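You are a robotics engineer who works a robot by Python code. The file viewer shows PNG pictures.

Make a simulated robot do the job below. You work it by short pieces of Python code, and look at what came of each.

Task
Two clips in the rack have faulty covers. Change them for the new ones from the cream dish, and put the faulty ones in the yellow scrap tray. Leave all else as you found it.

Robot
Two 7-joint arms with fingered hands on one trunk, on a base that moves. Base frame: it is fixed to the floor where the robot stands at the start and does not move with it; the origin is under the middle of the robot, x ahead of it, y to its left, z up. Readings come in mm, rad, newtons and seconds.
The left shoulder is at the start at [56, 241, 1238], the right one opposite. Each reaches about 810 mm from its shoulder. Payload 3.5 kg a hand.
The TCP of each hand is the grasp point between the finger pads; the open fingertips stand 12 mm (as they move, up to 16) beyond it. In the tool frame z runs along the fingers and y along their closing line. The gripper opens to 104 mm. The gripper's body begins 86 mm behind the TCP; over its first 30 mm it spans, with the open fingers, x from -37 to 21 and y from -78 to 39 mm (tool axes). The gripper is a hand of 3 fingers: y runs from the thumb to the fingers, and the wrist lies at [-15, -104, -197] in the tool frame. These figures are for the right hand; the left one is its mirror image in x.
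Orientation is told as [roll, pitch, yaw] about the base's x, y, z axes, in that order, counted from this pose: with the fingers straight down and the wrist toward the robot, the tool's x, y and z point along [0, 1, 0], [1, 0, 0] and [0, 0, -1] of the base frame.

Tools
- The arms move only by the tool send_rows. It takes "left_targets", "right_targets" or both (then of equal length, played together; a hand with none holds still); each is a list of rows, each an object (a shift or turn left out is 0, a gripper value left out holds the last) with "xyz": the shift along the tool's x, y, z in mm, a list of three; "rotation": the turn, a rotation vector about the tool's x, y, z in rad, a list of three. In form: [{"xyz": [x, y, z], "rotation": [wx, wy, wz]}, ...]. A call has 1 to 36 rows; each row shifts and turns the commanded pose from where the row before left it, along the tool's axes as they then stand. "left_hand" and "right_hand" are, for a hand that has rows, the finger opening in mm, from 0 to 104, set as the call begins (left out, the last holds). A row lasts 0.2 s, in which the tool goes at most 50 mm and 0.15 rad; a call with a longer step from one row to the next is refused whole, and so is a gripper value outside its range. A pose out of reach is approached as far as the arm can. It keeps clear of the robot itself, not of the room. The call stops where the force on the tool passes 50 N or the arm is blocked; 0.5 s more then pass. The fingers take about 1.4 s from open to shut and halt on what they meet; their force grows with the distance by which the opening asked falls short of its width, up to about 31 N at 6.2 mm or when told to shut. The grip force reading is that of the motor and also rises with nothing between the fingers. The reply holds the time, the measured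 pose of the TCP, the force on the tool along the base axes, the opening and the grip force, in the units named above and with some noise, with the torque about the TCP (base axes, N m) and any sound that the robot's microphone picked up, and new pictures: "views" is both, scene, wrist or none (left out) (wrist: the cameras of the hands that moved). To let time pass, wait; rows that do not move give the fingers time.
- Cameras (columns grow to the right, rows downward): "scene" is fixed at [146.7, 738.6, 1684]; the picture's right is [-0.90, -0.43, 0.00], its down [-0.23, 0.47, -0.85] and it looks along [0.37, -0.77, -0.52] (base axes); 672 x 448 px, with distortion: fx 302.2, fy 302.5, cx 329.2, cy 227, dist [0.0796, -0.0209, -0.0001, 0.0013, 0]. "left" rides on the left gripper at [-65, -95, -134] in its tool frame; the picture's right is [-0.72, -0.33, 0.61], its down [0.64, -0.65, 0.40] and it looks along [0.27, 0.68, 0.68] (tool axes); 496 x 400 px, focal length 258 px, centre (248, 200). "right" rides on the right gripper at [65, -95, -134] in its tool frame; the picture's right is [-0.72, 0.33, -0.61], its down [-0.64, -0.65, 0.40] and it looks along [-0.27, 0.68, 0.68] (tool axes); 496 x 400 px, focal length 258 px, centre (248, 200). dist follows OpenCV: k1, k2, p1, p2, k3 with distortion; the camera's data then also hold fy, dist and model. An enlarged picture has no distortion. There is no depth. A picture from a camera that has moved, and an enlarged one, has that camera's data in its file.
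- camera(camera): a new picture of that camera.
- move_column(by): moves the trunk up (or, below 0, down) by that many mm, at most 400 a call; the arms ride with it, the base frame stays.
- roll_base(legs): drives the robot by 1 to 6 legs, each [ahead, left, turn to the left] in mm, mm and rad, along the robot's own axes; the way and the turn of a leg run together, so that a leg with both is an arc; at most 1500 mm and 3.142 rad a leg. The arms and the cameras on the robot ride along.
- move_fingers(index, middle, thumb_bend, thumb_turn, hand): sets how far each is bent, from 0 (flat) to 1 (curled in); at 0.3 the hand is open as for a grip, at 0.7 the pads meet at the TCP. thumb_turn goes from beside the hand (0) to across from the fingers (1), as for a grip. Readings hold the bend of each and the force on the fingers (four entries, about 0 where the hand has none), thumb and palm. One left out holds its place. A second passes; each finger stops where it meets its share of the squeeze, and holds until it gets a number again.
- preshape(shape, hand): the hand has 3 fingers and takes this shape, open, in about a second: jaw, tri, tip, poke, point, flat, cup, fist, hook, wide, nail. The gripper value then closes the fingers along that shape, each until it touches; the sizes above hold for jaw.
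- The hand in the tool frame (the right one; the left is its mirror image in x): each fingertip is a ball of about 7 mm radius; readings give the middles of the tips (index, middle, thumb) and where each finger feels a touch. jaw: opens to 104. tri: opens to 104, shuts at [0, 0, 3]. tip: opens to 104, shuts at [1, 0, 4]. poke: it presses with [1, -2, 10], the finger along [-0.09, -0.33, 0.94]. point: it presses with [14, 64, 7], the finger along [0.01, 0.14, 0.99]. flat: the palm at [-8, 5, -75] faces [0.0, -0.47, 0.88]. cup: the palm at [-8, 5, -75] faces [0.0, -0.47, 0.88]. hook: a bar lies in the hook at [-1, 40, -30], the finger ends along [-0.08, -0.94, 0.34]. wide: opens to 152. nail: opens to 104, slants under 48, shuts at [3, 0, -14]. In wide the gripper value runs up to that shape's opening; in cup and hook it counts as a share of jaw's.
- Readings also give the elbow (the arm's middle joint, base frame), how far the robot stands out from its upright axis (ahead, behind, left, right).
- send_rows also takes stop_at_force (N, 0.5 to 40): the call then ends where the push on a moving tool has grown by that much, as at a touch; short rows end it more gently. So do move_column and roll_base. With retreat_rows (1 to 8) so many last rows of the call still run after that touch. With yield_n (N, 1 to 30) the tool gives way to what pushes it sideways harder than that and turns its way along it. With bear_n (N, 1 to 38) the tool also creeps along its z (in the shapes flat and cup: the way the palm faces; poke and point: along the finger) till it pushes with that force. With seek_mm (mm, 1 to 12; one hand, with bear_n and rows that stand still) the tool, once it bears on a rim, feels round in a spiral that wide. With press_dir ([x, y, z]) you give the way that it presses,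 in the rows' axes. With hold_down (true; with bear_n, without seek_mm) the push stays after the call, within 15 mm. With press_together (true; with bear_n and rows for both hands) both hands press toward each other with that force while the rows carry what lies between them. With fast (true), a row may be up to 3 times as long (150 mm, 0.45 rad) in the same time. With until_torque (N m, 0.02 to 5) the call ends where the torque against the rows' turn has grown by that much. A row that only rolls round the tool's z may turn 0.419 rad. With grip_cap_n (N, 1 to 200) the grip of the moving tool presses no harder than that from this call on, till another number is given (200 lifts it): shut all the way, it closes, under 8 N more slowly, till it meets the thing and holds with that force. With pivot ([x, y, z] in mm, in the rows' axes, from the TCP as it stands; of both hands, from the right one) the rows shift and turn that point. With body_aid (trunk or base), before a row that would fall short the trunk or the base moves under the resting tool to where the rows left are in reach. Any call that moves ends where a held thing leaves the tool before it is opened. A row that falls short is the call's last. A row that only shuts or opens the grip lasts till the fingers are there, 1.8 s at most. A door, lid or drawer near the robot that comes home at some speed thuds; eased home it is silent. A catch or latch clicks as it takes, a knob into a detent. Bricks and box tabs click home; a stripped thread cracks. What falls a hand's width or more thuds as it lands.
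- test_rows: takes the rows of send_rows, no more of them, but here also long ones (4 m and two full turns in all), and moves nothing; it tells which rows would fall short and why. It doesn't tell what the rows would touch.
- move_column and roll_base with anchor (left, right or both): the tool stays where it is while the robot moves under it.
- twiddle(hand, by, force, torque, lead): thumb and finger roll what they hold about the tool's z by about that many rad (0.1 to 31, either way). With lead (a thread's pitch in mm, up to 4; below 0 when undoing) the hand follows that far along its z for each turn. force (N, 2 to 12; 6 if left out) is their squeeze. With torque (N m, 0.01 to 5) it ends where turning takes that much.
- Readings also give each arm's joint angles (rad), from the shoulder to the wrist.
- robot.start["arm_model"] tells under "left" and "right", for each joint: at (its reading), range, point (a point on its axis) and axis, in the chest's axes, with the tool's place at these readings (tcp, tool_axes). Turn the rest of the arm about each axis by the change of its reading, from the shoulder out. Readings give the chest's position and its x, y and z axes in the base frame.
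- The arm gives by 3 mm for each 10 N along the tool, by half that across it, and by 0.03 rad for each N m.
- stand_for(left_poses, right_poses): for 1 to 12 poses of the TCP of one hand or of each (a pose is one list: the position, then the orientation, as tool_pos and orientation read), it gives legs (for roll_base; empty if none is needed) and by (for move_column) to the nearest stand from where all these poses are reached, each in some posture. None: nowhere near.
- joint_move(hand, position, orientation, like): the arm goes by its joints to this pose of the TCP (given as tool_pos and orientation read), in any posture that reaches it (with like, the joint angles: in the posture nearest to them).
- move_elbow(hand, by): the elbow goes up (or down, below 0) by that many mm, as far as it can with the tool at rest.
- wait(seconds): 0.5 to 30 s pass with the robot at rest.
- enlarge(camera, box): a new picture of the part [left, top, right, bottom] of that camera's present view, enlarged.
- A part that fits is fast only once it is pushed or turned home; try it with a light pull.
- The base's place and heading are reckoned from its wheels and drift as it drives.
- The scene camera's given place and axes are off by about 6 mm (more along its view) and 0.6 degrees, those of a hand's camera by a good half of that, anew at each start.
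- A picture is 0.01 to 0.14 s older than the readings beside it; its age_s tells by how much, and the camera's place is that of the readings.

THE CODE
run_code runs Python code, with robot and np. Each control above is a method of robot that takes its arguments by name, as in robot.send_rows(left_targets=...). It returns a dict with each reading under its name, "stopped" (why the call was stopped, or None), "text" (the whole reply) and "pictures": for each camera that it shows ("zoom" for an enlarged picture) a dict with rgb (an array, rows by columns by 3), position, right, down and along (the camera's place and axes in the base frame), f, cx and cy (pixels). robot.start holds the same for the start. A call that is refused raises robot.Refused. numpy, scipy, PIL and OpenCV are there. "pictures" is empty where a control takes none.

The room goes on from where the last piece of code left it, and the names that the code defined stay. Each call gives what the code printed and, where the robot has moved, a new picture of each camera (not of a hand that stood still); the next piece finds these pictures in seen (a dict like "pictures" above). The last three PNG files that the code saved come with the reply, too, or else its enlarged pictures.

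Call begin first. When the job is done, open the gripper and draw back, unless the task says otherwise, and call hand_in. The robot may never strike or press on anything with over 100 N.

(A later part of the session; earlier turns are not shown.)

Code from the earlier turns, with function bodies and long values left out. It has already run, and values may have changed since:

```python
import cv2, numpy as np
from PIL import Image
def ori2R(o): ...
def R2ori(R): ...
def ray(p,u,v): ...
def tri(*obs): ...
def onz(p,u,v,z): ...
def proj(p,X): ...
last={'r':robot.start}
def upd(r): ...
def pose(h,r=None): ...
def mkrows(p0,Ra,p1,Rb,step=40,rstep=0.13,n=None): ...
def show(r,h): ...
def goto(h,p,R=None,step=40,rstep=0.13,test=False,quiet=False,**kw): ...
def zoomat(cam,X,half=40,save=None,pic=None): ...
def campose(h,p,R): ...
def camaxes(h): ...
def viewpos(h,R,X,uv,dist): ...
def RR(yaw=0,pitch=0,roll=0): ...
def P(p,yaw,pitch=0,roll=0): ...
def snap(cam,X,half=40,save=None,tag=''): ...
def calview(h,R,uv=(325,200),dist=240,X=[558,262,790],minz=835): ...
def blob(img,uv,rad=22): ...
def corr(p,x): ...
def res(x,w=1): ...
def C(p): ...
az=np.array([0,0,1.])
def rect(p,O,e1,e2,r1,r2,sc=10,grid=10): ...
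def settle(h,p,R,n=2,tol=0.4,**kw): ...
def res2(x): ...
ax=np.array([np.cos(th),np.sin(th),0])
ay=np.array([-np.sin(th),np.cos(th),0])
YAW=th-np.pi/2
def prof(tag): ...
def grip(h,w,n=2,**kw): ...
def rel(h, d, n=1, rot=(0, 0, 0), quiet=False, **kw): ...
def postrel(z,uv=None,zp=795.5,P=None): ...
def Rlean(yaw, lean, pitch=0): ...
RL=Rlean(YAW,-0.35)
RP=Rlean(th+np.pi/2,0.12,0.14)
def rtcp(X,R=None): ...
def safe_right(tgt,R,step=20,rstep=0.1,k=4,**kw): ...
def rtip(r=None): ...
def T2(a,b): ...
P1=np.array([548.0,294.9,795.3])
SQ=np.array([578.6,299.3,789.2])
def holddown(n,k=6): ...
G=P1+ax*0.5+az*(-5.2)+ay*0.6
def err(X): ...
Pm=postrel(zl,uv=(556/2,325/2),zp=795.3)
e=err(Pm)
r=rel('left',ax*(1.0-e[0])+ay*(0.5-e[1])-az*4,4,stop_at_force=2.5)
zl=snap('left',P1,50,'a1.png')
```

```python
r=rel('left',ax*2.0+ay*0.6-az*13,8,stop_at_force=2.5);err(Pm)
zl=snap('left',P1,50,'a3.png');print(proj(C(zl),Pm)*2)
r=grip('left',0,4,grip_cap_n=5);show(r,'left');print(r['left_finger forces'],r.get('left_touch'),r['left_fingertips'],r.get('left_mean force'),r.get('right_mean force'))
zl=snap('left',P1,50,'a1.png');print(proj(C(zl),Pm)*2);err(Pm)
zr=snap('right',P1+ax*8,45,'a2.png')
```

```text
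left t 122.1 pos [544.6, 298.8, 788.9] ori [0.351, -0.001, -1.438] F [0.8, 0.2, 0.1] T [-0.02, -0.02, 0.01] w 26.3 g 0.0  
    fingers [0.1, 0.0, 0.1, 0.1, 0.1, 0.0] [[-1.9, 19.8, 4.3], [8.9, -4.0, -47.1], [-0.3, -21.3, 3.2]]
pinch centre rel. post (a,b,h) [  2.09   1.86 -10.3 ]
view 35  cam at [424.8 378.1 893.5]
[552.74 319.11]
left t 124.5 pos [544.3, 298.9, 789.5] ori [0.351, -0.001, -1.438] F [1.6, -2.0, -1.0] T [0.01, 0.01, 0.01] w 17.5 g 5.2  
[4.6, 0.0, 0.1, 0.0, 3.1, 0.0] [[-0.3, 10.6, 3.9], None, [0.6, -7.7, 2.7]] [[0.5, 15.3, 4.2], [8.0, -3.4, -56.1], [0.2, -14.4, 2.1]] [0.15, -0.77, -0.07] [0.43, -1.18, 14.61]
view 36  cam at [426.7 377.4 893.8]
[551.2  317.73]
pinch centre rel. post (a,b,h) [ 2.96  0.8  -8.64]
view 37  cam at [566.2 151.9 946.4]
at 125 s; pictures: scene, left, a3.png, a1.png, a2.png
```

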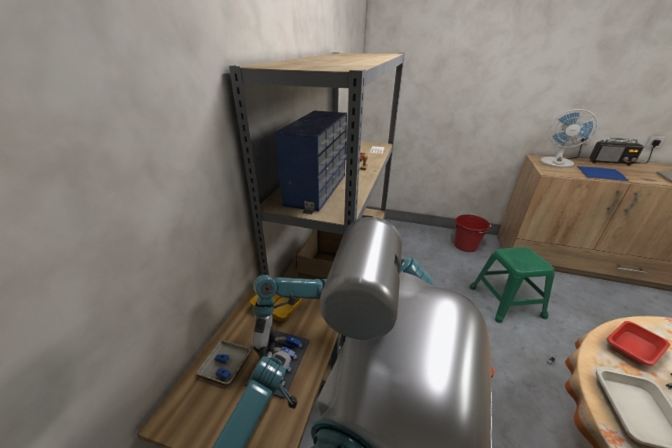

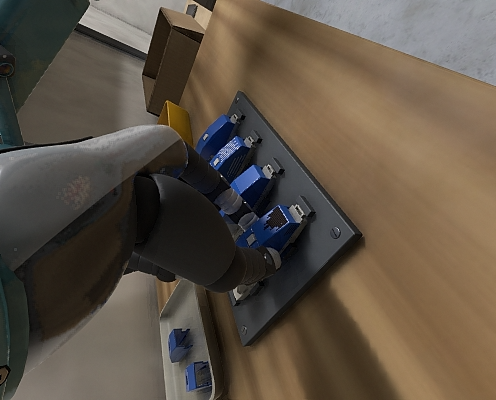

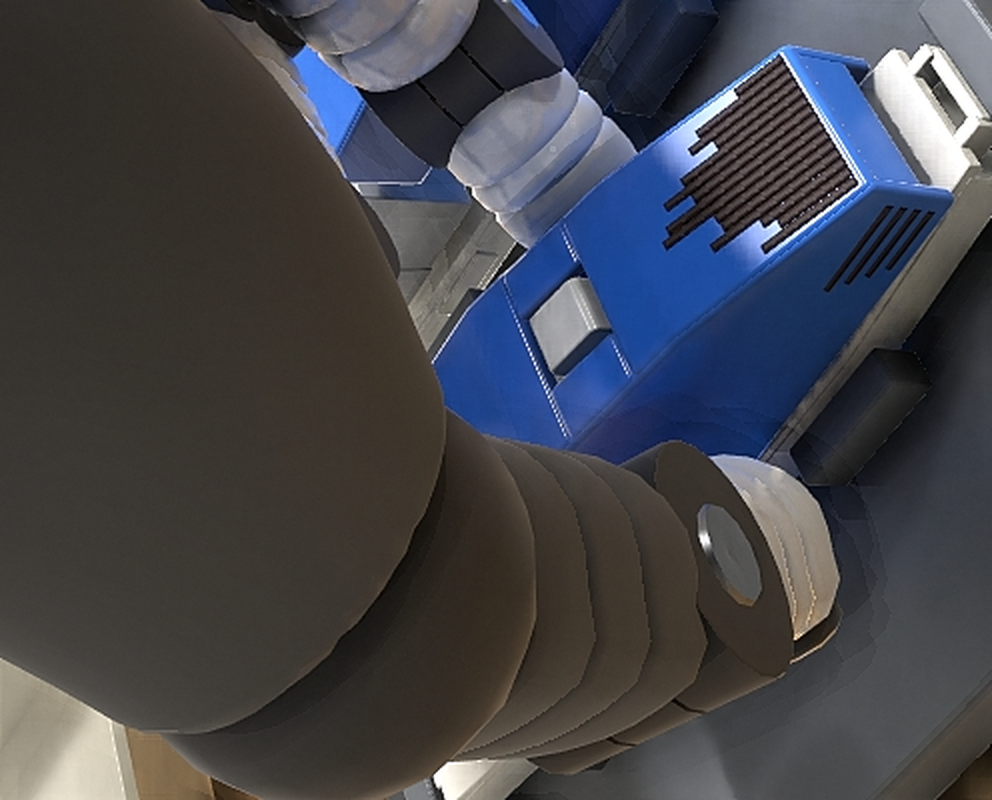

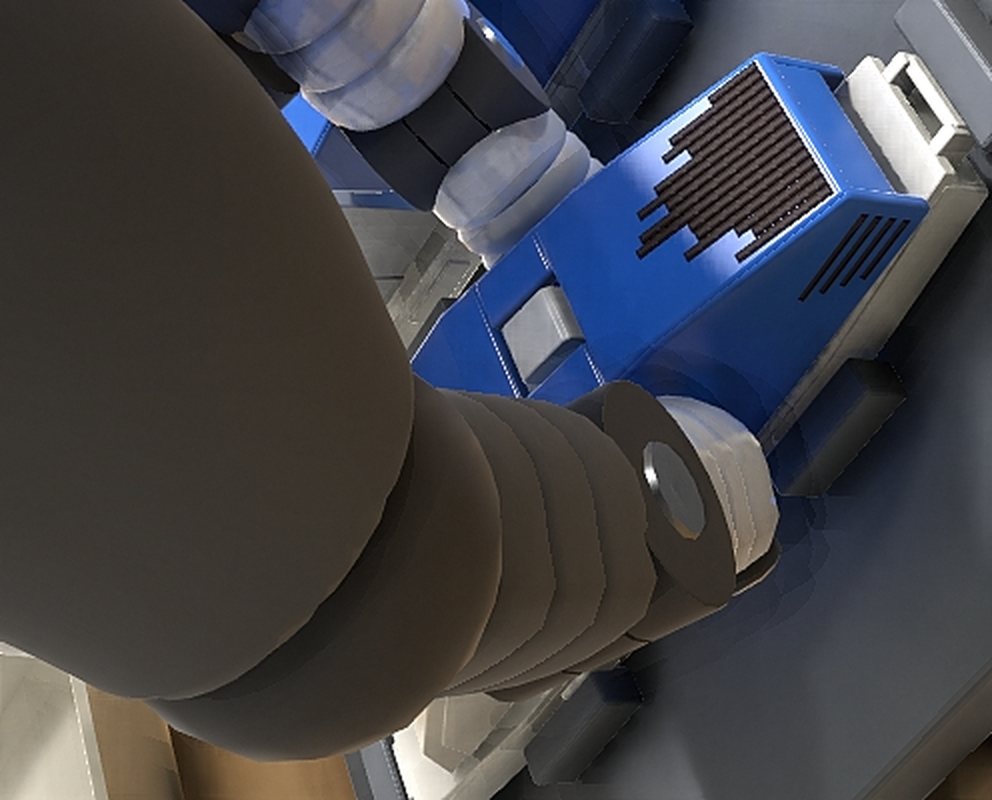

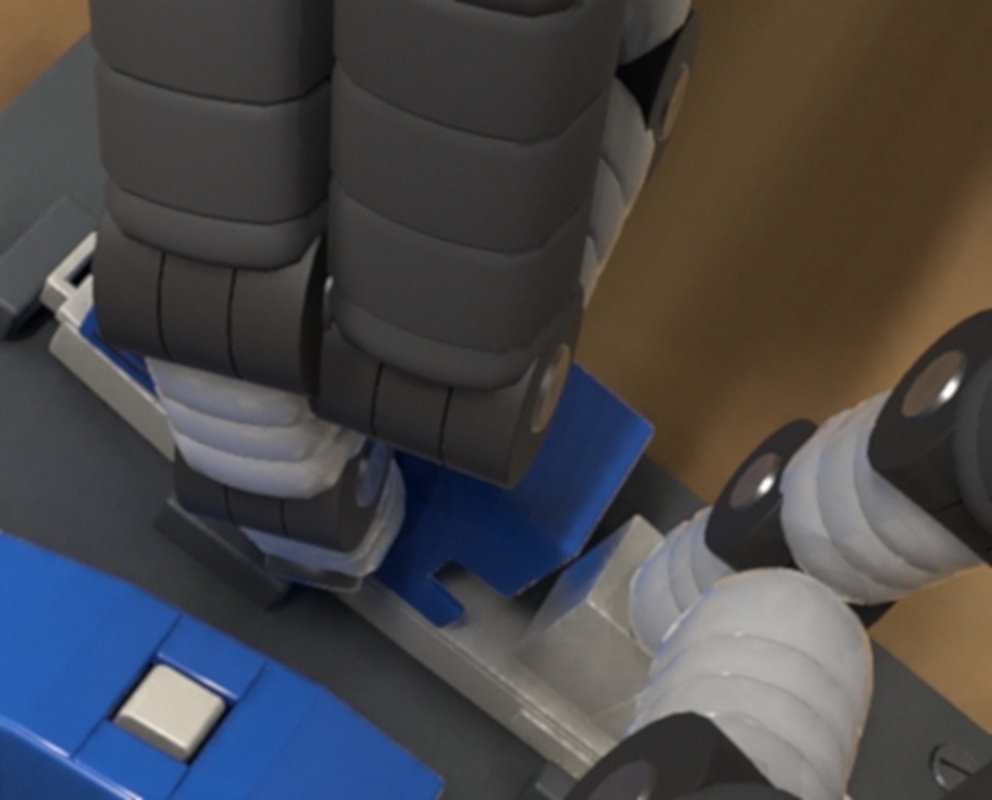

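```python
r=holddown(20)
r=grip('left',0,4,grip_cap_n=16);show(r,'left');print(r['left_finger forces'],r.get('left_mean force'))
def mf(h='left',s=0.5):
    r=upd(robot.wait(seconds=s));return np.array(r[h+'_mean force'])
for i in range(5):
    r=rel('left',[0,0,1.0],1,quiet=True,stop_at_force=8)
    f=mf();r=last['r'];print(r['left_tool_pos'],f,r['left_finger forces'],r['left_width'],'R',r['right_tool_pos'],r['right_mean force'],[l for l in r['text'].split('\n') if 'sound' in l])
    if f[2]<-9: break
zl=snap('left',P1,50,'a1.png')
zr=snap('right',P1+ax*8,45,'a2.png')
```

```text
right t 126.0 pos [603.3, 237.8, 797.6] ori [0.115, 0.087, 1.725] F [-1.5, -3.6, 20.3] T [1.26, 0.44, 0.12] w 0.2 g 0.1  
[19.5, 0.0, 0.0, 0.0, 0.0, 0.0] [[13.6, 62.8, -0.6], [-8.9, -7.1, -57.0], [16.8, 31.1, -27.1]] [580.38 297.74 794.29] [[12.2, 69.1, 5.1], None, None] [0.53, -2.22, 18.89]
left t 126.9 pos [544.2, 298.8, 789.5] ori [0.351, -0.001, -1.438] F [1.3, -1.6, -0.6] T [-0.04, 0.0, -0.01] w 15.7 g 16.2  
[14.3, 0.0, 0.0, 0.0, 12.9, 0.0] [0.95, -1.13, -0.04]
[544.1, 298.7, 789.9] [ 2.01 -1.47 -2.47] [14.0, 0.0, 0.0, 0.1, 12.8, 0.0] 15.4 R [603.0, 238.2, 797.8] [-1.29, -2.13, 19.82] []
[544.4, 297.7, 789.8] [ 2.03 -0.84 -2.8 ] [13.7, 0.0, 0.1, 0.0, 12.9, 0.1] 15.2 R [602.9, 238.6, 797.0] [-1.56, -1.37, 19.25] []
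[544.7, 297.8, 790.2] [-0.27 -1.33 -6.05] [13.8, 0.0, 0.1, 0.0, 12.2, 0.0] 15.3 R [603.0, 238.4, 797.1] [-0.95, -1.7, 19.4] []
[544.9, 297.1, 789.7] [ 0.62 -1.29 -6.88] [13.5, 0.0, 0.0, 0.0, 12.4, 0.0] 15.2 R [602.9, 238.6, 797.2] [-1.25, -1.61, 19.63] []
[543.9, 297.9, 794.6] [ 0.29 -0.4   0.26] [14.3, 0.0, 0.0, 0.0, 14.0, 0.1] 15.6 R [605.1, 239.3, 797.8] [0.03, -1.39, 19.77] []
view 38  cam at [425.  377.7 898.2]
view 39  cam at [567.1 150.  944.9]
at 133 s; pictures: scene, right, left, a1.png, a2.png
```

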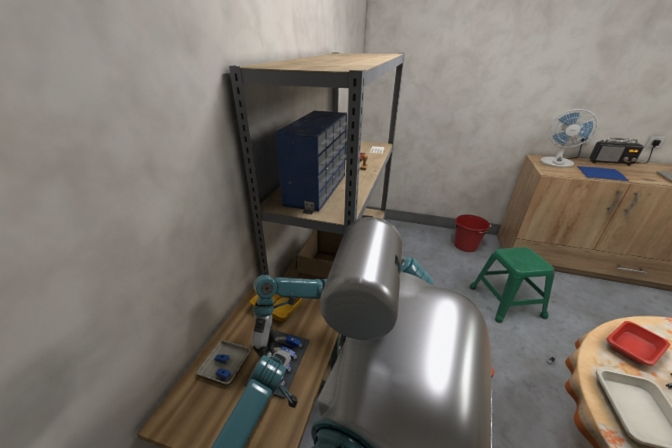

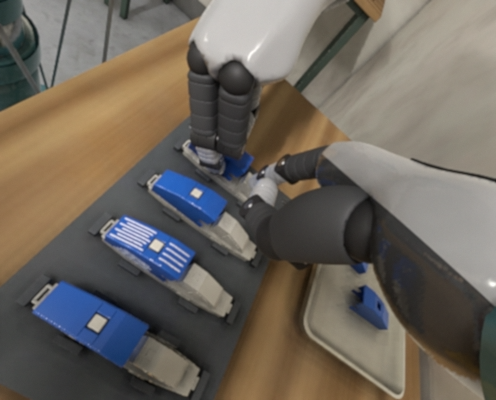

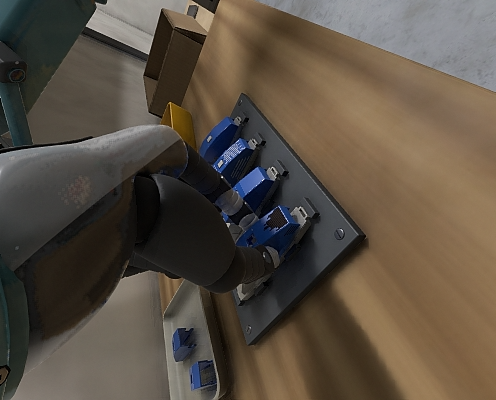

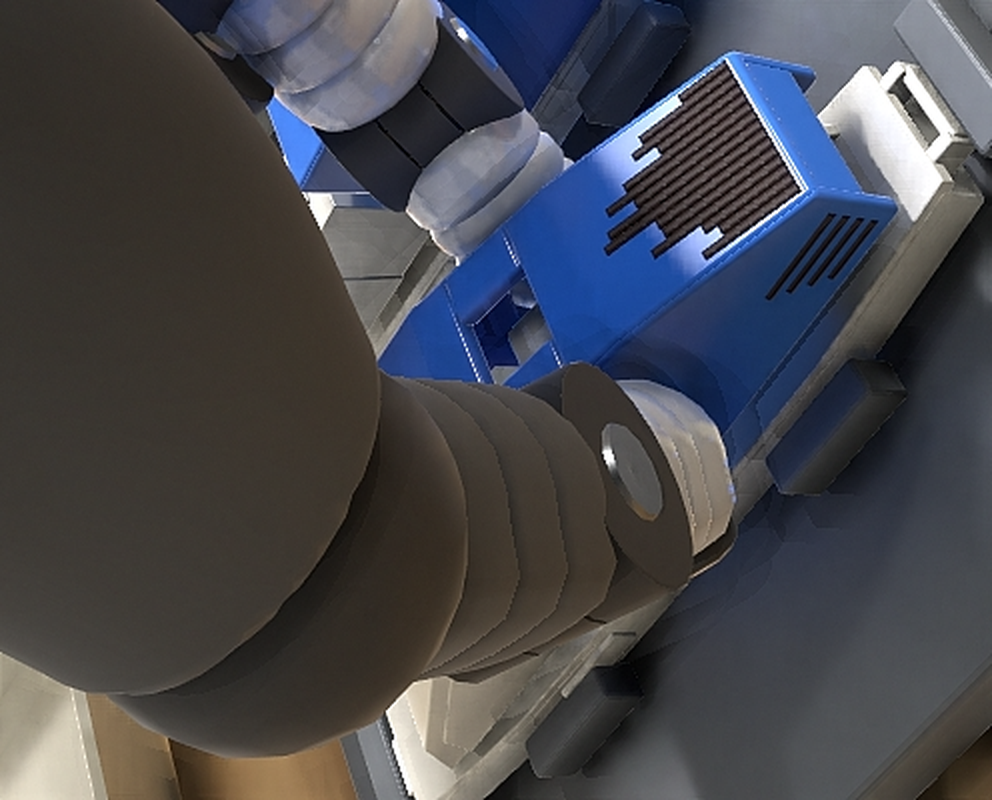

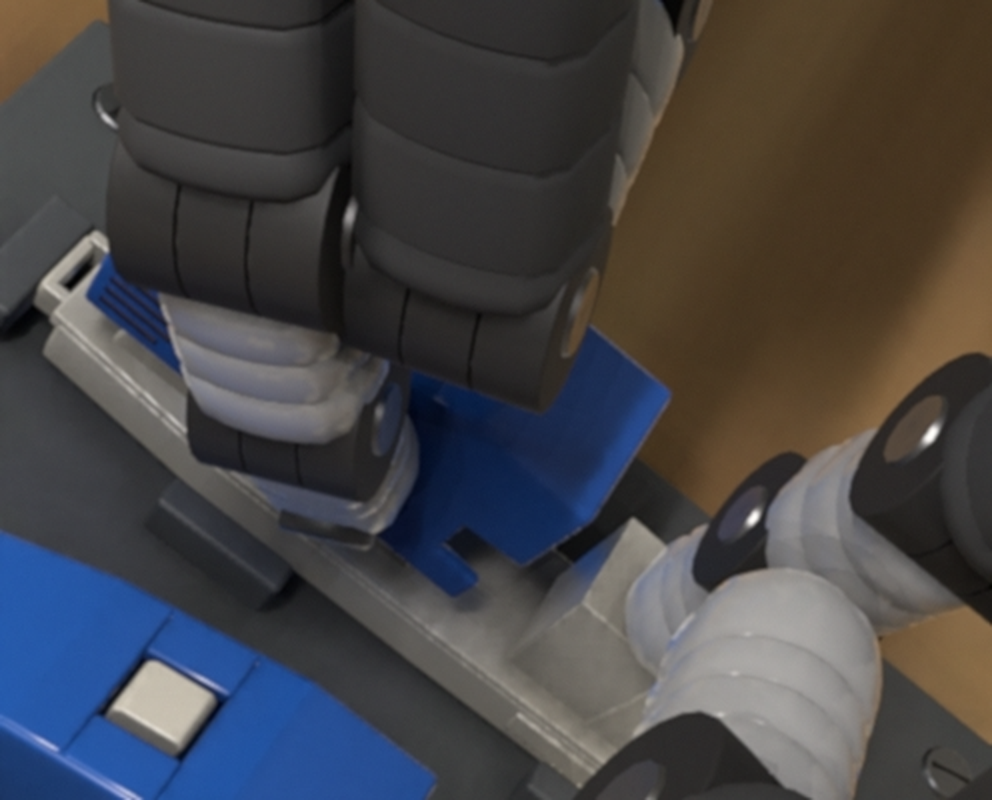

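```python
print(last['r']['text'][-400:])
r=rel('left',[0,0,10],5,stop_at_force=4)
zl=snap('left',P1+az*8,50,'a3.png')
r=rel('left',[0,0,18],6,stop_at_force=4)
zl=snap('left',P1+az*8,60,'a1.png')
zr=snap('right',P1+ax*8,45,'a2.png')
```

```text
ht_touch: [[11.5, 67.8, 5.8], -, -]
right_joint angles: [0.918, 0.38, -0.735, 1.55, 1.278, -1.632, -0.887]
right_elbow: [433.5, -0.2, 939.1]
trunk travel left (down, up): [-235.0, 519.0]
robot x, y, heading: [142.6, 335.1, 0.001]
stands out: [569.0, 240.0, 397.0, 410.0]
chest position: [205.1, 332.7, 1141.4]
chest axes: [[0.9829, -0.0007, -0.1843], [0.0007, 1.0, 0.0001], [0.1843, -0.0002, 0.9829]]
left t 134.0 pos [543.6, 298.6, 804.5] ori [0.351, 0.0, -1.435] F [-0.4, -0.2, 0.1] T [0.0, 0.03, -0.01] w 15.6 g 16.0  
    fingers [14.1, 0.0, 0.0, 0.0, 14.0, 0.1] [[0.4, 14.2, 3.8], [7.4, -2.1, -58.3], [0.6, -13.8, 1.8]]
view 40  cam at [425.  378.  907.2]
left t 135.8 pos [544.2, 299.1, 823.0] ori [0.351, 0.0, -1.434] F [0.7, -0.6, -0.3] T [-0.01, 0.04, 0.0] w 15.6 g 15.9  
    fingers [14.1, 0.0, 0.0, 0.0, 14.2, 0.0] [[0.4, 14.2, 3.8], [7.4, -2.1, -58.3], [0.6, -13.8, 1.8]]
view 41  cam at [426.2 377.  924.6]
view 42  cam at [567.7 148.9 944.3]
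at 136 s; pictures: scene, left, a3.png, a1.png, a2.png
```

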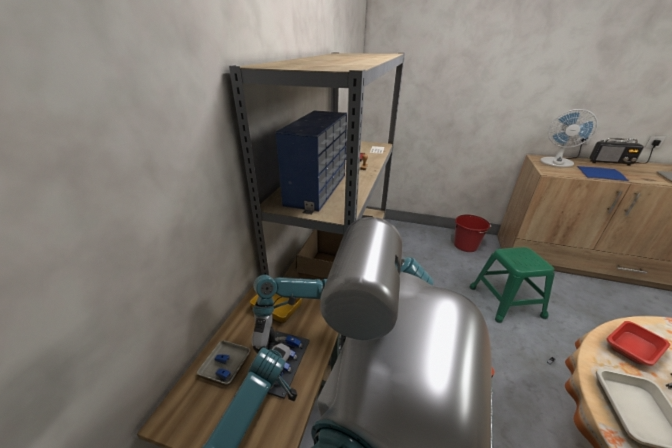

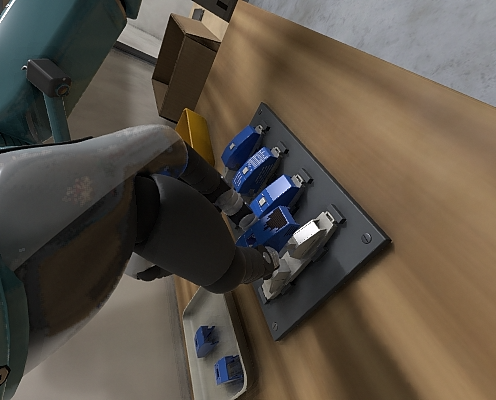

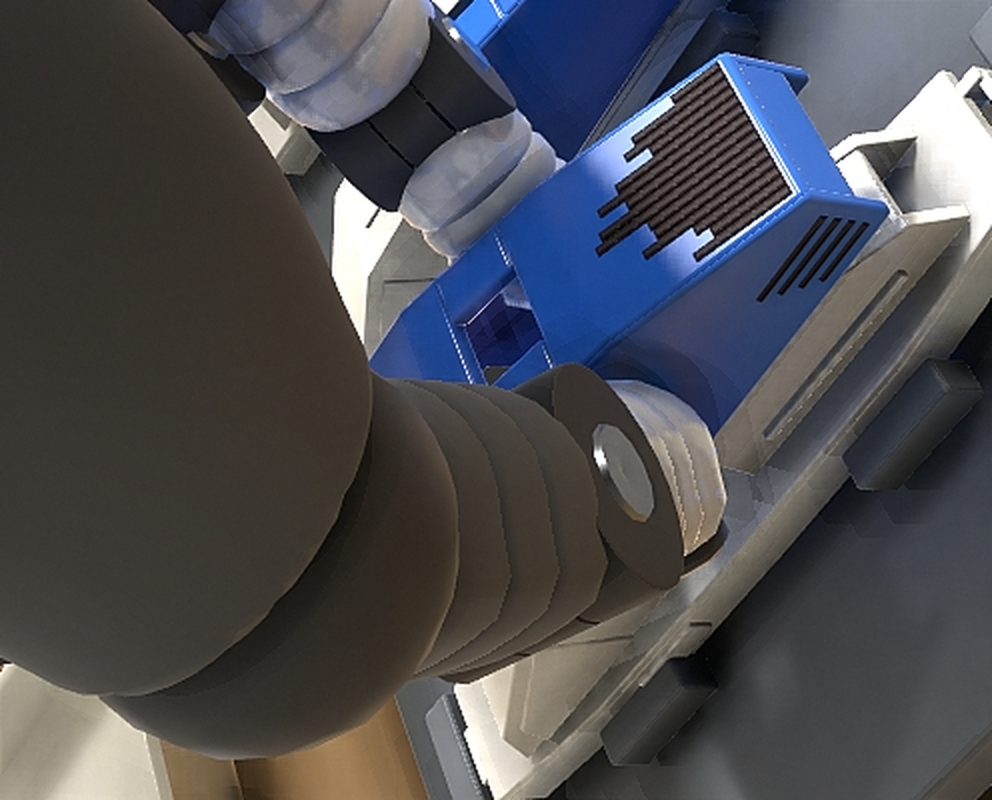

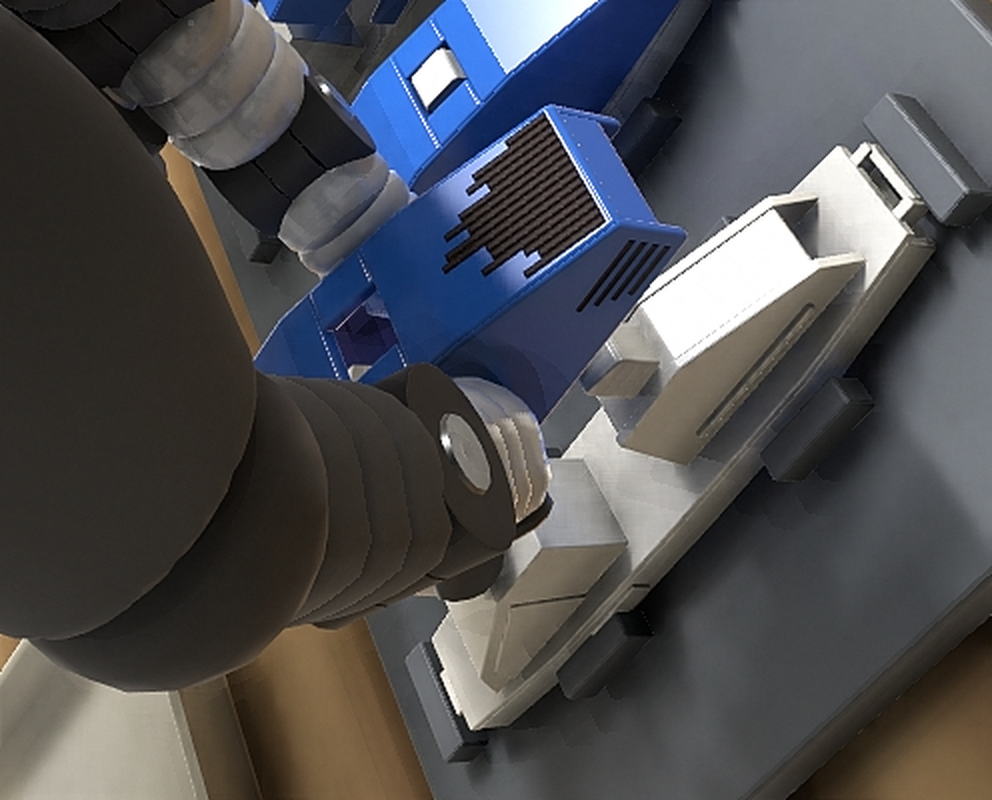

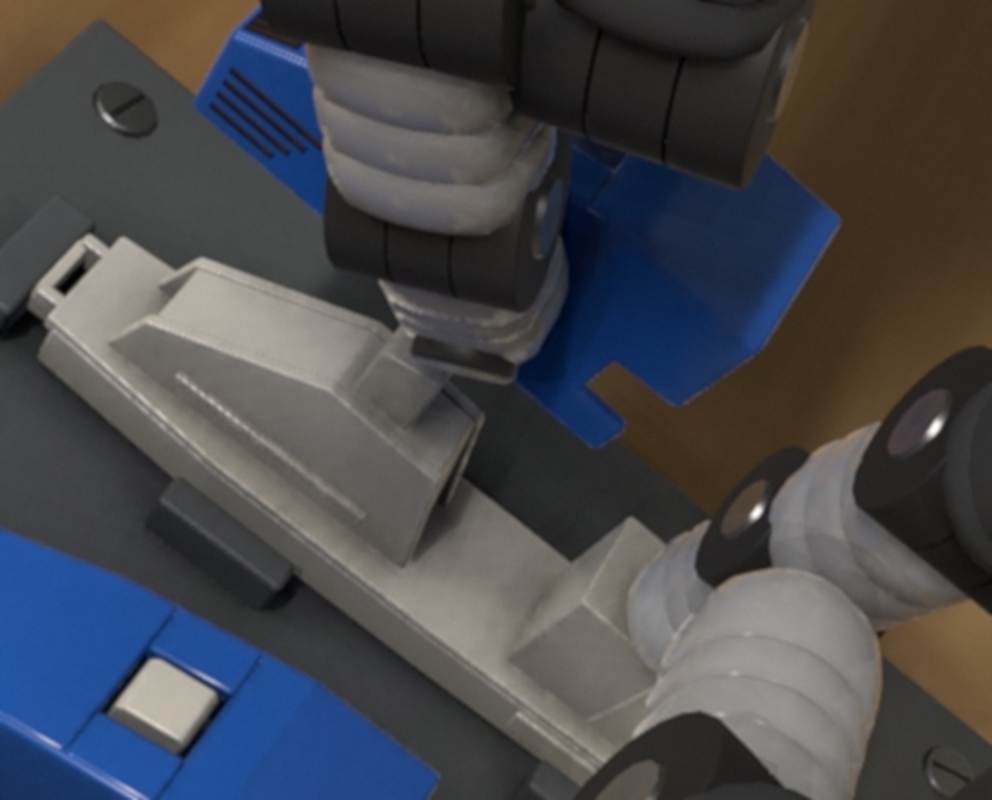

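```python
r=rel('left',-ax*15+ay*25+az*20,3)
r=rel('right',[0,0,8],8)
r=rel('right',[0,0,30],3)
zr=snap('right',P1+ax*8-az*10,50,'a2.png')
r=safe_right([560,110,900],RR(1.0,0),step=25,k=5)
r=safe_right([490,20,930],RR(0.5,0),step=25,k=5)
```

```text
left t 136.9 pos [524.8, 320.1, 843.1] ori [0.351, 0.0, -1.435] F [-0.7, 0.3, -0.2] T [0.02, 0.0, -0.02] w 15.6 g 16.3  
    fingers [14.1, 0.1, 0.0, 0.0, 14.1, 0.0] [[0.4, 14.2, 3.8], [7.4, -2.1, -58.3], [0.6, -13.8, 1.8]]
right t 138.7 pos [601.8, 239.6, 799.3] ori [0.111, 0.112, 1.723] F [0.2, 2.5, 8.0] T [0.59, 0.15, -0.05] w 96.1 g 0.0  
    fingers [8.7, 0.1, 0.1, 0.1, 0.0, 0.0] [[13.0, 60.9, -0.2], [-8.9, -7.1, -57.0], [16.8, 31.1, -27.1]]
right t 139.7 pos [602.2, 237.4, 826.2] ori [0.114, 0.136, 1.723] F [-0.7, 0.7, -0.1] T [0.04, 0.02, -0.02] w 0.0 g 0.1  
    fingers [0.0, 0.1, 0.0, 0.0, 0.0, 0.0] [[13.8, 63.1, 0.4], [-8.9, -7.1, -57.0], [16.8, 31.1, -27.1]]
view 43  cam at [565.  153.  977.7]
8 every row is in reach
[575.9, 157.9, 870.0] elbow [371.9, -88.4, 947.0] [0.6, 0.0, 0.5] None
[560.9, 108.7, 898.9] elbow [322.7, -133.7, 961.4] [0.1, 0.8, -0.2] None
5 right hand would fall short: row 5 (row 5: joint 4 at its end (1 is at the shoulder); short by 17.0 mm and 0.07 rad; the last pose is in reach with the trunk moved by 50.0 mm; with body_aid the robot looks for a place from which the rows are in reach)
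[501.7, 33.4, 924.5] elbow [219.3, -162.8, 973.7] [0.7, 0.0, -1.1] None
at 143 s; pictures: scene, right, left, a2.png
```

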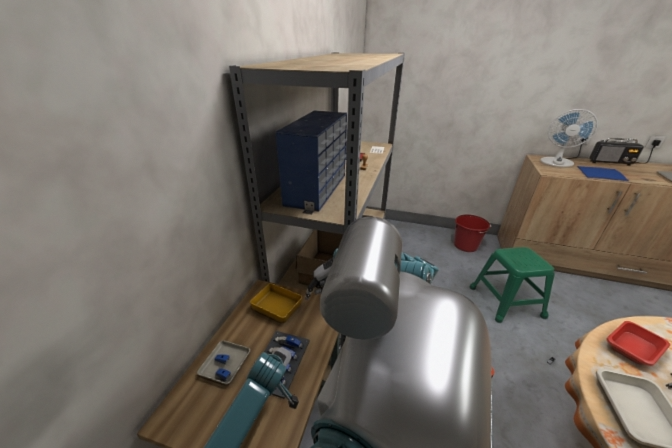

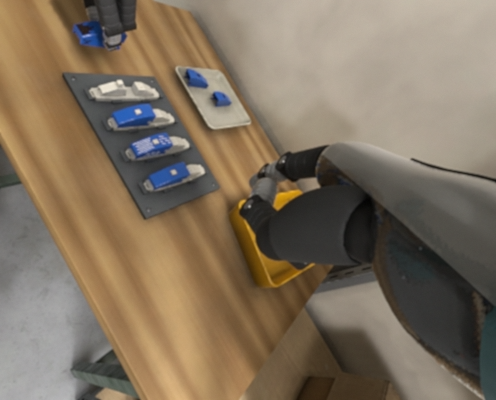

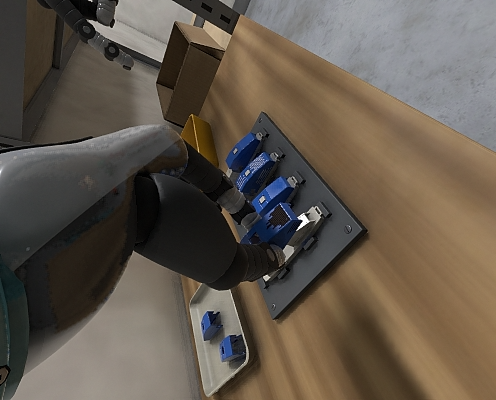

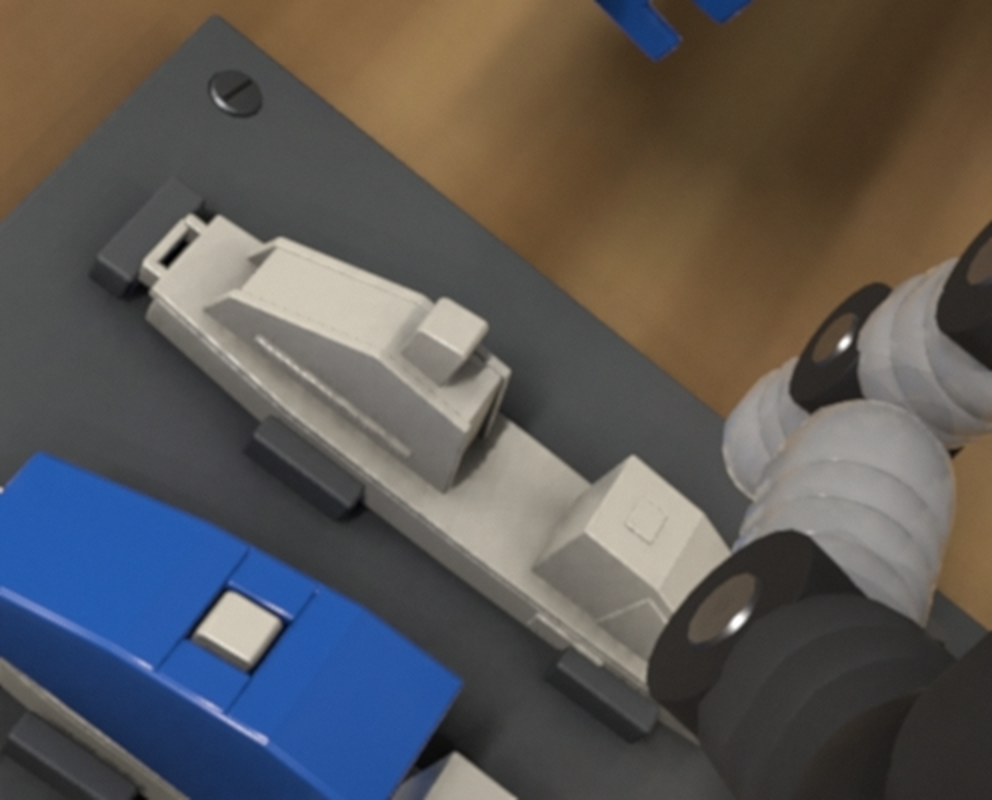

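```python
zt=robot.enlarge(camera='scene',box=[235,270,319,326])['pictures']['zoom']
zt2=robot.enlarge(camera='right',box=[215,170,365,290])['pictures']['zoom']
Image.fromarray(zt['rgb']).save('a1.png');Image.fromarray(zt2['rgb']).save('a2.png')
for pos,yaw,pit in [([700,50,778],-0.85,-0.3),([700,50,778],-0.85,-0.5),([700,50,778],-0.6,-0.4)]:
    p0,Ra=pose('left');R=RR(yaw,pit)
    rows=mkrows(p0,Ra,np.array(pos)+[0,0,90],R)+mkrows(np.array(pos)+[0,0,90],R,pos,R)
    print(robot.test_rows(left_targets=rows)['text'])
```

```text
left hand would fall short: row 9, 10, 11, 12 (row 9: joint 2 at its end (1 is at the shoulder); short by 3.0 mm and 0.0 rad; the last pose is in reach with the trunk moved by -100.0 mm; with body_aid the robot looks for a place from which the rows are in reach)
left fingertips at the last pose, as now bent (base frame): [[710.0, 39.0, 779.0], [695.0, 71.0, 833.0], [691.0, 58.0, 772.0]]
left hand would fall short: row 12 (row 12: joint 2 at its end (1 is at the shoulder); short by 5.0 mm and 0.0 rad; the last pose is in reach with the trunk moved by -50.0 mm; with body_aid the robot looks for a place from which the rows are in reach)
left fingertips at the last pose, as now bent (base frame): [[710.0, 39.0, 782.0], [688.0, 78.0, 829.0], [692.0, 57.0, 769.0]]
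left hand would fall short: row 9, 10, 11, 12 (row 9: joint 2 at its end (1 is at the shoulder); short by 6.0 mm and 0.017 rad; the last pose is in reach with the trunk moved by -100.0 mm; with body_aid the robot looks for a place from which the rows are in reach)
left fingertips at the last pose, as now bent (base frame): [[713.0, 41.0, 781.0], [686.0, 71.0, 831.0], [690.0, 55.0, 771.0]]
at 143 s; pictures: scene, a1.png, a2.png
```

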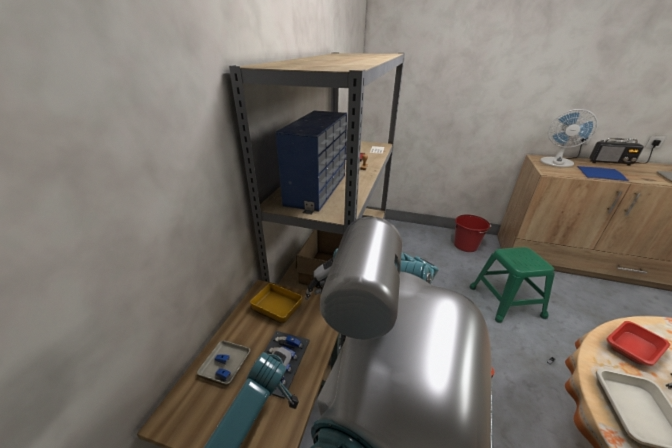

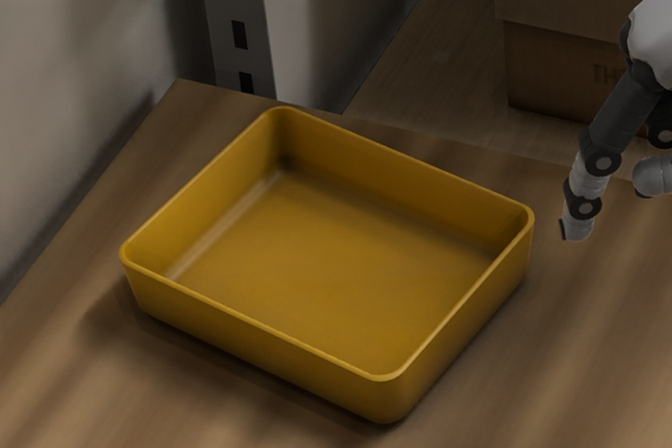

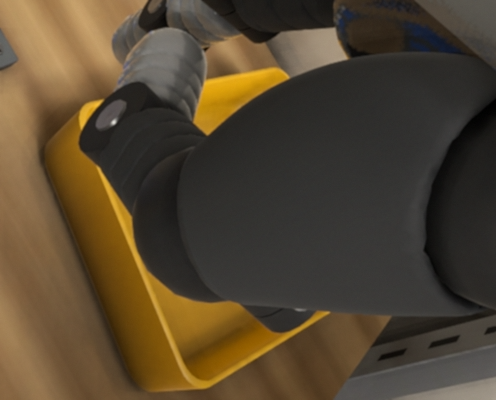

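```python
for uv in [(118,250),(278,102),(540,212),(388,384)]: print(onz(zt,*uv,798))
print(tri((zt,540,212),(zt2,195,395)))
r=rel('left',[0,0,25],2)
r=upd(robot.roll_base(legs=[[0,0,-0.25]]));show(r,'left');show(r,'right');print(r['robot x, y, heading'],r['right_elbow'])
for pos,yaw,pit in [([715,40,778],-0.85,0),([715,40,778],-0.85,-0.2),([715,40,778],-0.85,-0.35)]:
    p0,Ra=pose('left');R=RR(yaw,pit)
    rows=mkrows(p0,Ra,np.array(pos)+[0,0,90],R)+mkrows(np.array(pos)+[0,0,90],R,pos,R)
    print(robot.test_rows(left_targets=rows)['text'])
```

```text
[810.02  82.67 798.  ]
[801.13 -41.58 798.  ]
[633.77 -30.62 798.  ]
[642.1  97.4 798. ]
(array([636.03, -34.04, 794.4 ]), [0.29, 0.29])
left t 144.9 pos [524.6, 320.5, 868.5] ori [0.348, -0.001, -1.434] F [-0.5, -0.4, 0.6] T [-0.01, 0.02, -0.01] w 15.1 g 15.8  
    fingers [14.1, 0.1, 0.0, 0.1, 14.3, 0.0] [[-2.6, 14.4, 4.1], [7.6, -2.7, -58.8], [-3.1, -14.1, 2.8]]
left t 146.4 pos [509.4, 227.4, 868.5] ori [0.348, 0.002, -1.68] F [0.4, -0.7, -0.7] T [0.0, 0.02, 0.0] w 14.9 g 16.2  
right t 146.4 pos [416.5, -45.2, 925.1] ori [0.002, -0.003, 0.336] F [0.1, 0.0, 0.0] T [-0.04, -0.02, 0.02] w 0.0 g 0.0  
[140.6, 335.0, -0.246] [95.1, -165.9, 974.2]
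left hand would fall short: row 10 (row 10: joint 2 at its end (1 is at the shoulder); short by 10.0 mm and 0.0 rad; the last pose is in reach with the trunk moved by -100.0 mm; with body_aid the robot looks for a place from which the rows are in reach)
left fingertips at the last pose, as now bent (base frame): [[724.0, 28.0, 774.0], [721.0, 47.0, 836.0], [706.0, 49.0, 775.0]]
every row is in reach
left fingertips at the last pose, as now bent (base frame): [[725.0, 28.0, 777.0], [714.0, 55.0, 834.0], [706.0, 49.0, 772.0]]
every row is in reach
left fingertips at the last pose, as now bent (base frame): [[725.0, 27.0, 779.0], [708.0, 61.0, 832.0], [707.0, 47.0, 770.0]]
at 146 s; pictures: scene, right, left
```

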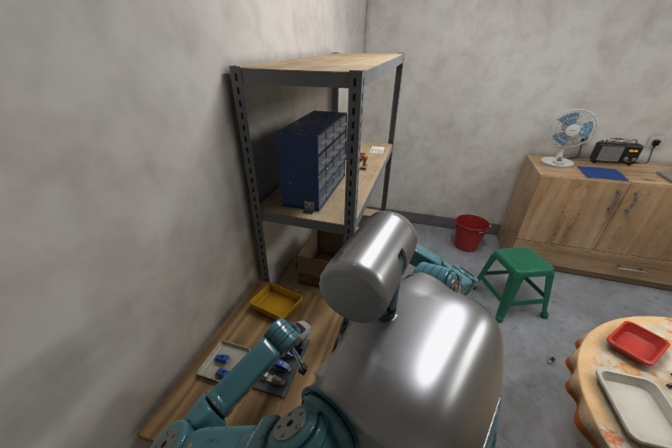

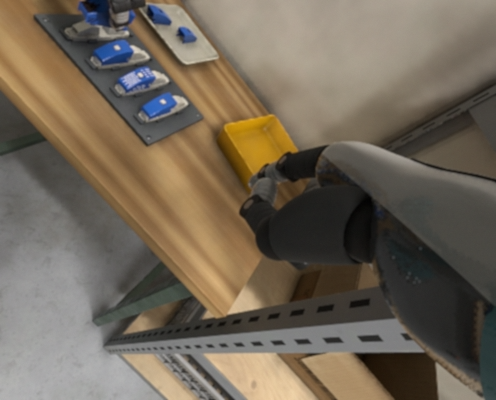

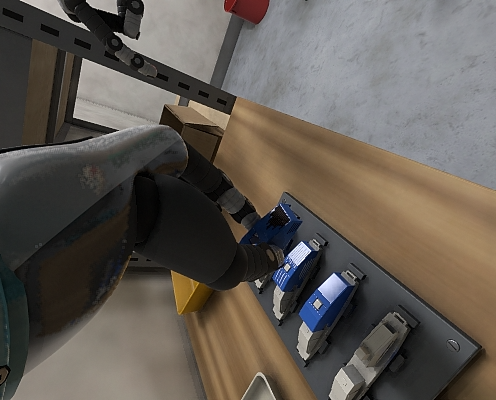

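```python
RT=RR(-1.0,-0.22,0.3)
D1=np.array([745,30,778.])
p0,Ra=pose('left')
rows=mkrows(p0,Ra,D1+[0,0,80],RT)+mkrows(D1+[0,0,80],RT,D1,RT)
t=robot.test_rows(left_targets=rows)['text'];print(t)
if 'every row' not in t:
    D1=np.array([725,40,778.])
    rows=mkrows(p0,Ra,D1+[0,0,80],RT)+mkrows(D1+[0,0,80],RT,D1,RT)
    t=robot.test_rows(left_targets=rows)['text'];print(t)
r=goto('left',D1+[0,0,80],RT,step=25);print(r['left_elbow'])
```

```text
every row is in reach
left fingertips at the last pose, as now bent (base frame): [[754.0, 17.0, 777.0], [731.0, 37.0, 834.0], [739.0, 40.0, 771.0]]
left t 149.5 pos [746.5, 30.0, 858.4] ori [0.296, -0.224, -0.998] F [-0.4, 1.2, 0.1] T [0.01, 0.02, 0.01] w 13.9 g 15.9  
[518.1, 383.0, 1040.8]
at 149 s; pictures: scene, left
```

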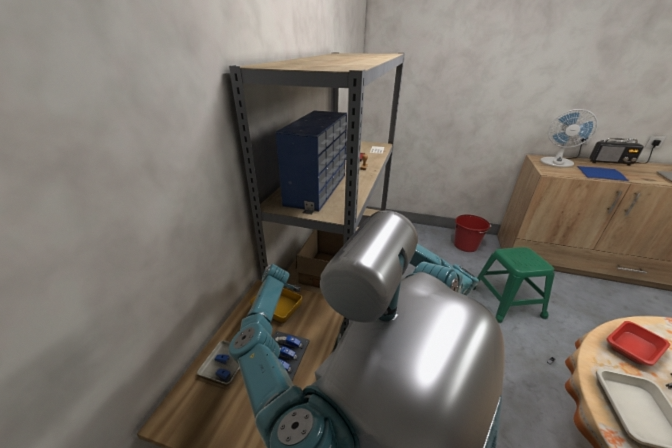

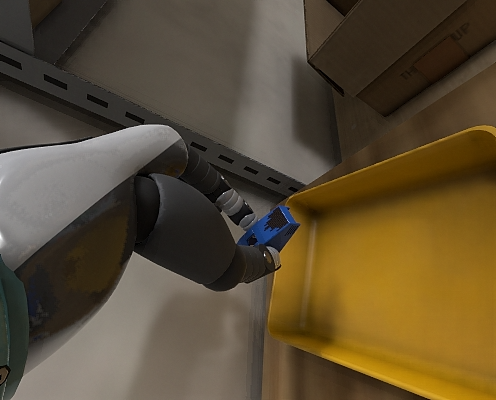

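```python
r=goto('left',D1+[0,0,18],RT,step=15,stop_at_force=3,grip_cap_n=9)
r=rel('left',[0,0,-26],10,stop_at_force=1.5)
z=snap('left',pose('left')[0],70,'a2.png')
r=grip('left',32,4);show(r,'left')
r=rel('left',[0,0,30],3)
r=rel('left',[0,0,60],3)
z=snap('left',D1-az*10,70,'a1.png')
```

```text
left t 152.3 pos [745.3, 29.1, 794.4] ori [0.298, -0.214, -1.001] F [-0.7, 0.0, 0.2] T [-0.01, 0.0, -0.02] w 14.4 g 9.0  
left t 154.4 pos [744.3, 29.8, 781.7] ori [0.3, -0.216, -1.001] F [0.7, -0.5, 1.0] T [0.02, -0.02, 0.01] w 14.4 g 8.9 STOP stopped in row 8 (left hand): the force on the tool changed by as much as was asked; the commanded pose now lies on the row's line, as far along as the tool got
    fingers [8.0, 0.0, 0.0, 0.1, 7.7, 0.0] [[-1.4, 14.7, 3.9], [7.6, -2.7, -58.8], [-1.5, -13.7, 2.5]]
view 44  cam at [596.7  72.1 866.7]
left t 156.2 pos [745.0, 30.6, 782.8] ori [0.3, -0.214, -1.003] F [0.5, -0.6, 4.4] T [0.08, 0.06, 0.03] w 33.0 g 0.0  
left t 157.2 pos [745.3, 30.6, 809.7] ori [0.297, -0.215, -1.0] F [0.3, 0.4, -0.5] T [0.01, 0.04, -0.02] w 31.0 g 0.1  
    fingers [0.0, 0.1, 0.1, 0.0, 0.0, 0.1] [[0.1, 23.3, 3.9], [8.7, -3.5, -46.8], [-0.3, -25.7, 3.0]]
left t 158.2 pos [745.9, 31.1, 870.3] ori [0.297, -0.213, -1.0] F [-0.4, -0.4, 0.2] T [-0.03, 0.03, -0.03] w 30.0 g 0.0  
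    fingers [0.0, 0.0, 0.0, 0.0, 0.0, 0.0] [[0.1, 23.3, 3.9], [8.7, -3.5, -46.8], [-0.7, -24.5, 3.1]]
view 45  cam at [596.1  72.5 956.6]
at 158 s; pictures: scene, left, a2.png, a1.png
```

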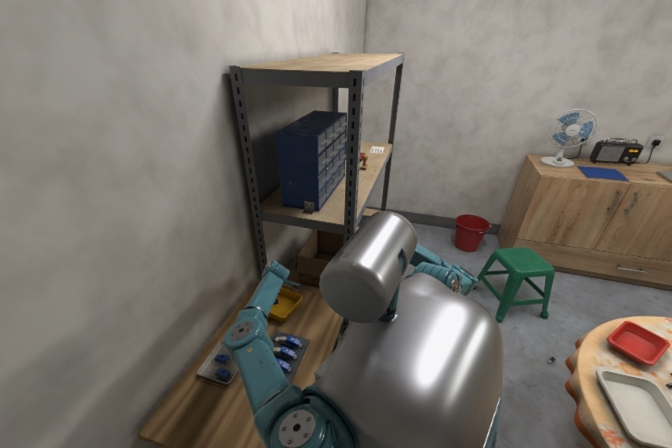

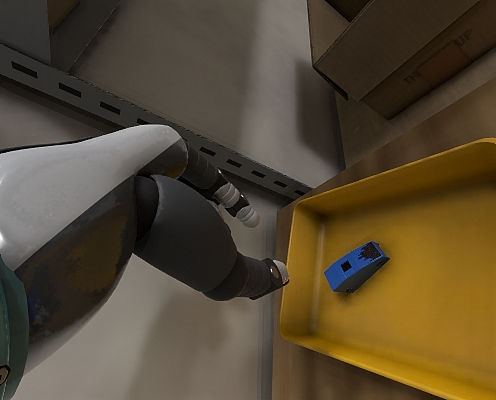

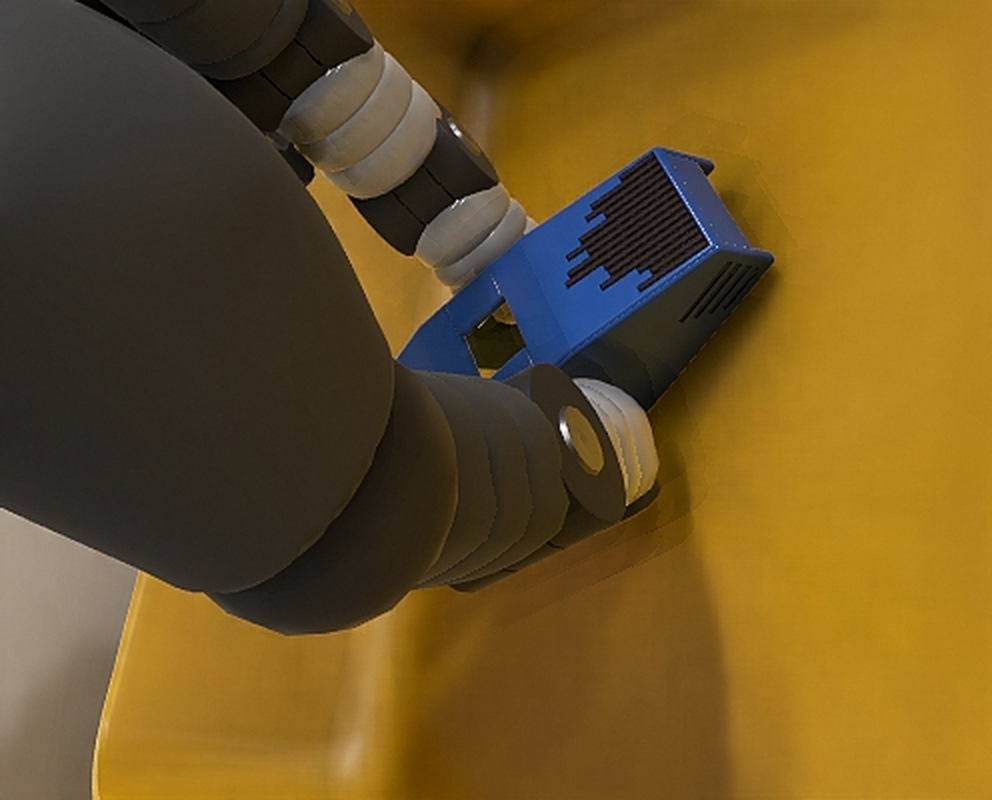

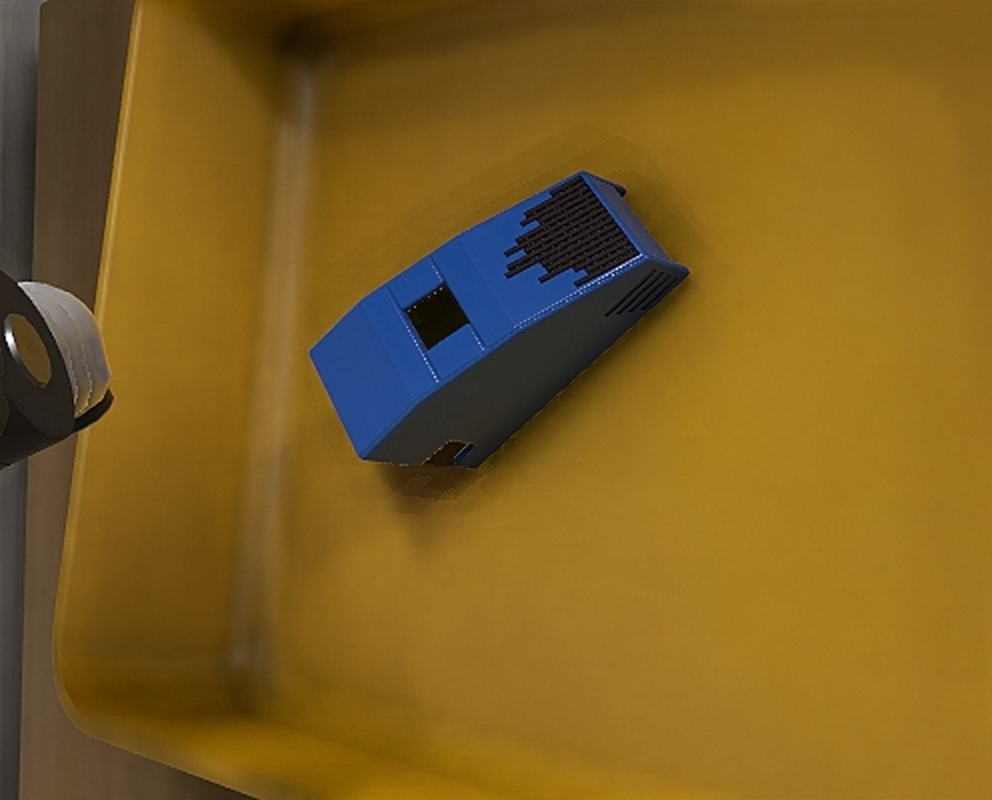

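```python
P3=P1-ay*92.5
goto('left',[680,200,890],RR(YAW,-0.1),step=30)
goto('left',P3+ax*80+ay*105+az*55,RR(YAW,-0.1),step=30)
r=grip('left',26.5,3)
TIPR=np.array([13.7,63.3,0.4])
r=safe_right([520,60,910],RR(0.8,0.05),step=25,k=4)
r=safe_right(rtcp(P3+ax*31+az*35),RP,step=20,k=3)
r=upd(robot.wait(seconds=0.5))
zl=snap('left',P3+ax*15+az*12,50,'a1.png')
zr=snap('right',P3+ax*15+az*10,50,'a2.png')
print(rtip(),proj(C(zl),rtip())*2,proj(zr,rtip())*2)
print(proj(C(zl),P3)*2,proj(zr,P3)*2)
```

```text
left t 160.1 pos [678.2, 198.2, 889.8] ori [0.009, -0.106, -1.44] F [-0.1, 0.2, 0.6] T [-0.01, -0.02, -0.02] w 30.0 g 0.0  
left t 161.5 pos [626.0, 317.9, 850.7] ori [0.003, -0.097, -1.436] F [-0.3, -0.5, 0.7] T [0.01, 0.01, -0.02] w 30.1 g 0.0  
6 every row is in reach
[486.6, 24.0, 911.8] elbow [209.9, -176.0, 978.0] [-0.7, 0.1, -0.8] None
[520.1, 60.4, 909.6] elbow [264.6, -148.8, 964.7] [-0.5, 0.0, -0.1] None
10 every row is in reach
[548.7, 86.9, 889.1] elbow [308.5, -122.5, 963.5] [-0.4, -0.2, 0.3] None
[576.9, 111.6, 866.4] elbow [353.2, -89.3, 969.4] [-0.8, 0.0, -0.3] None
[605.7, 138.7, 843.9] elbow [396.3, -44.8, 987.5] [-0.4, 0.5, 0.3] None
[614.5, 148.4, 838.6] elbow [409.4, -27.7, 995.0] [-1.0, 0.2, 1.2] None
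view 46  cam at [545.1 415.9 976.9]
view 47  cam at [577.6  64.3 989.5]
[591.62 208.35 831.33] [317.09 323.17] [727.5  380.57]
[664.54 320.19] [352.47 359.52]
at 168 s; pictures: scene, right, left, a1.png, a2.png
```

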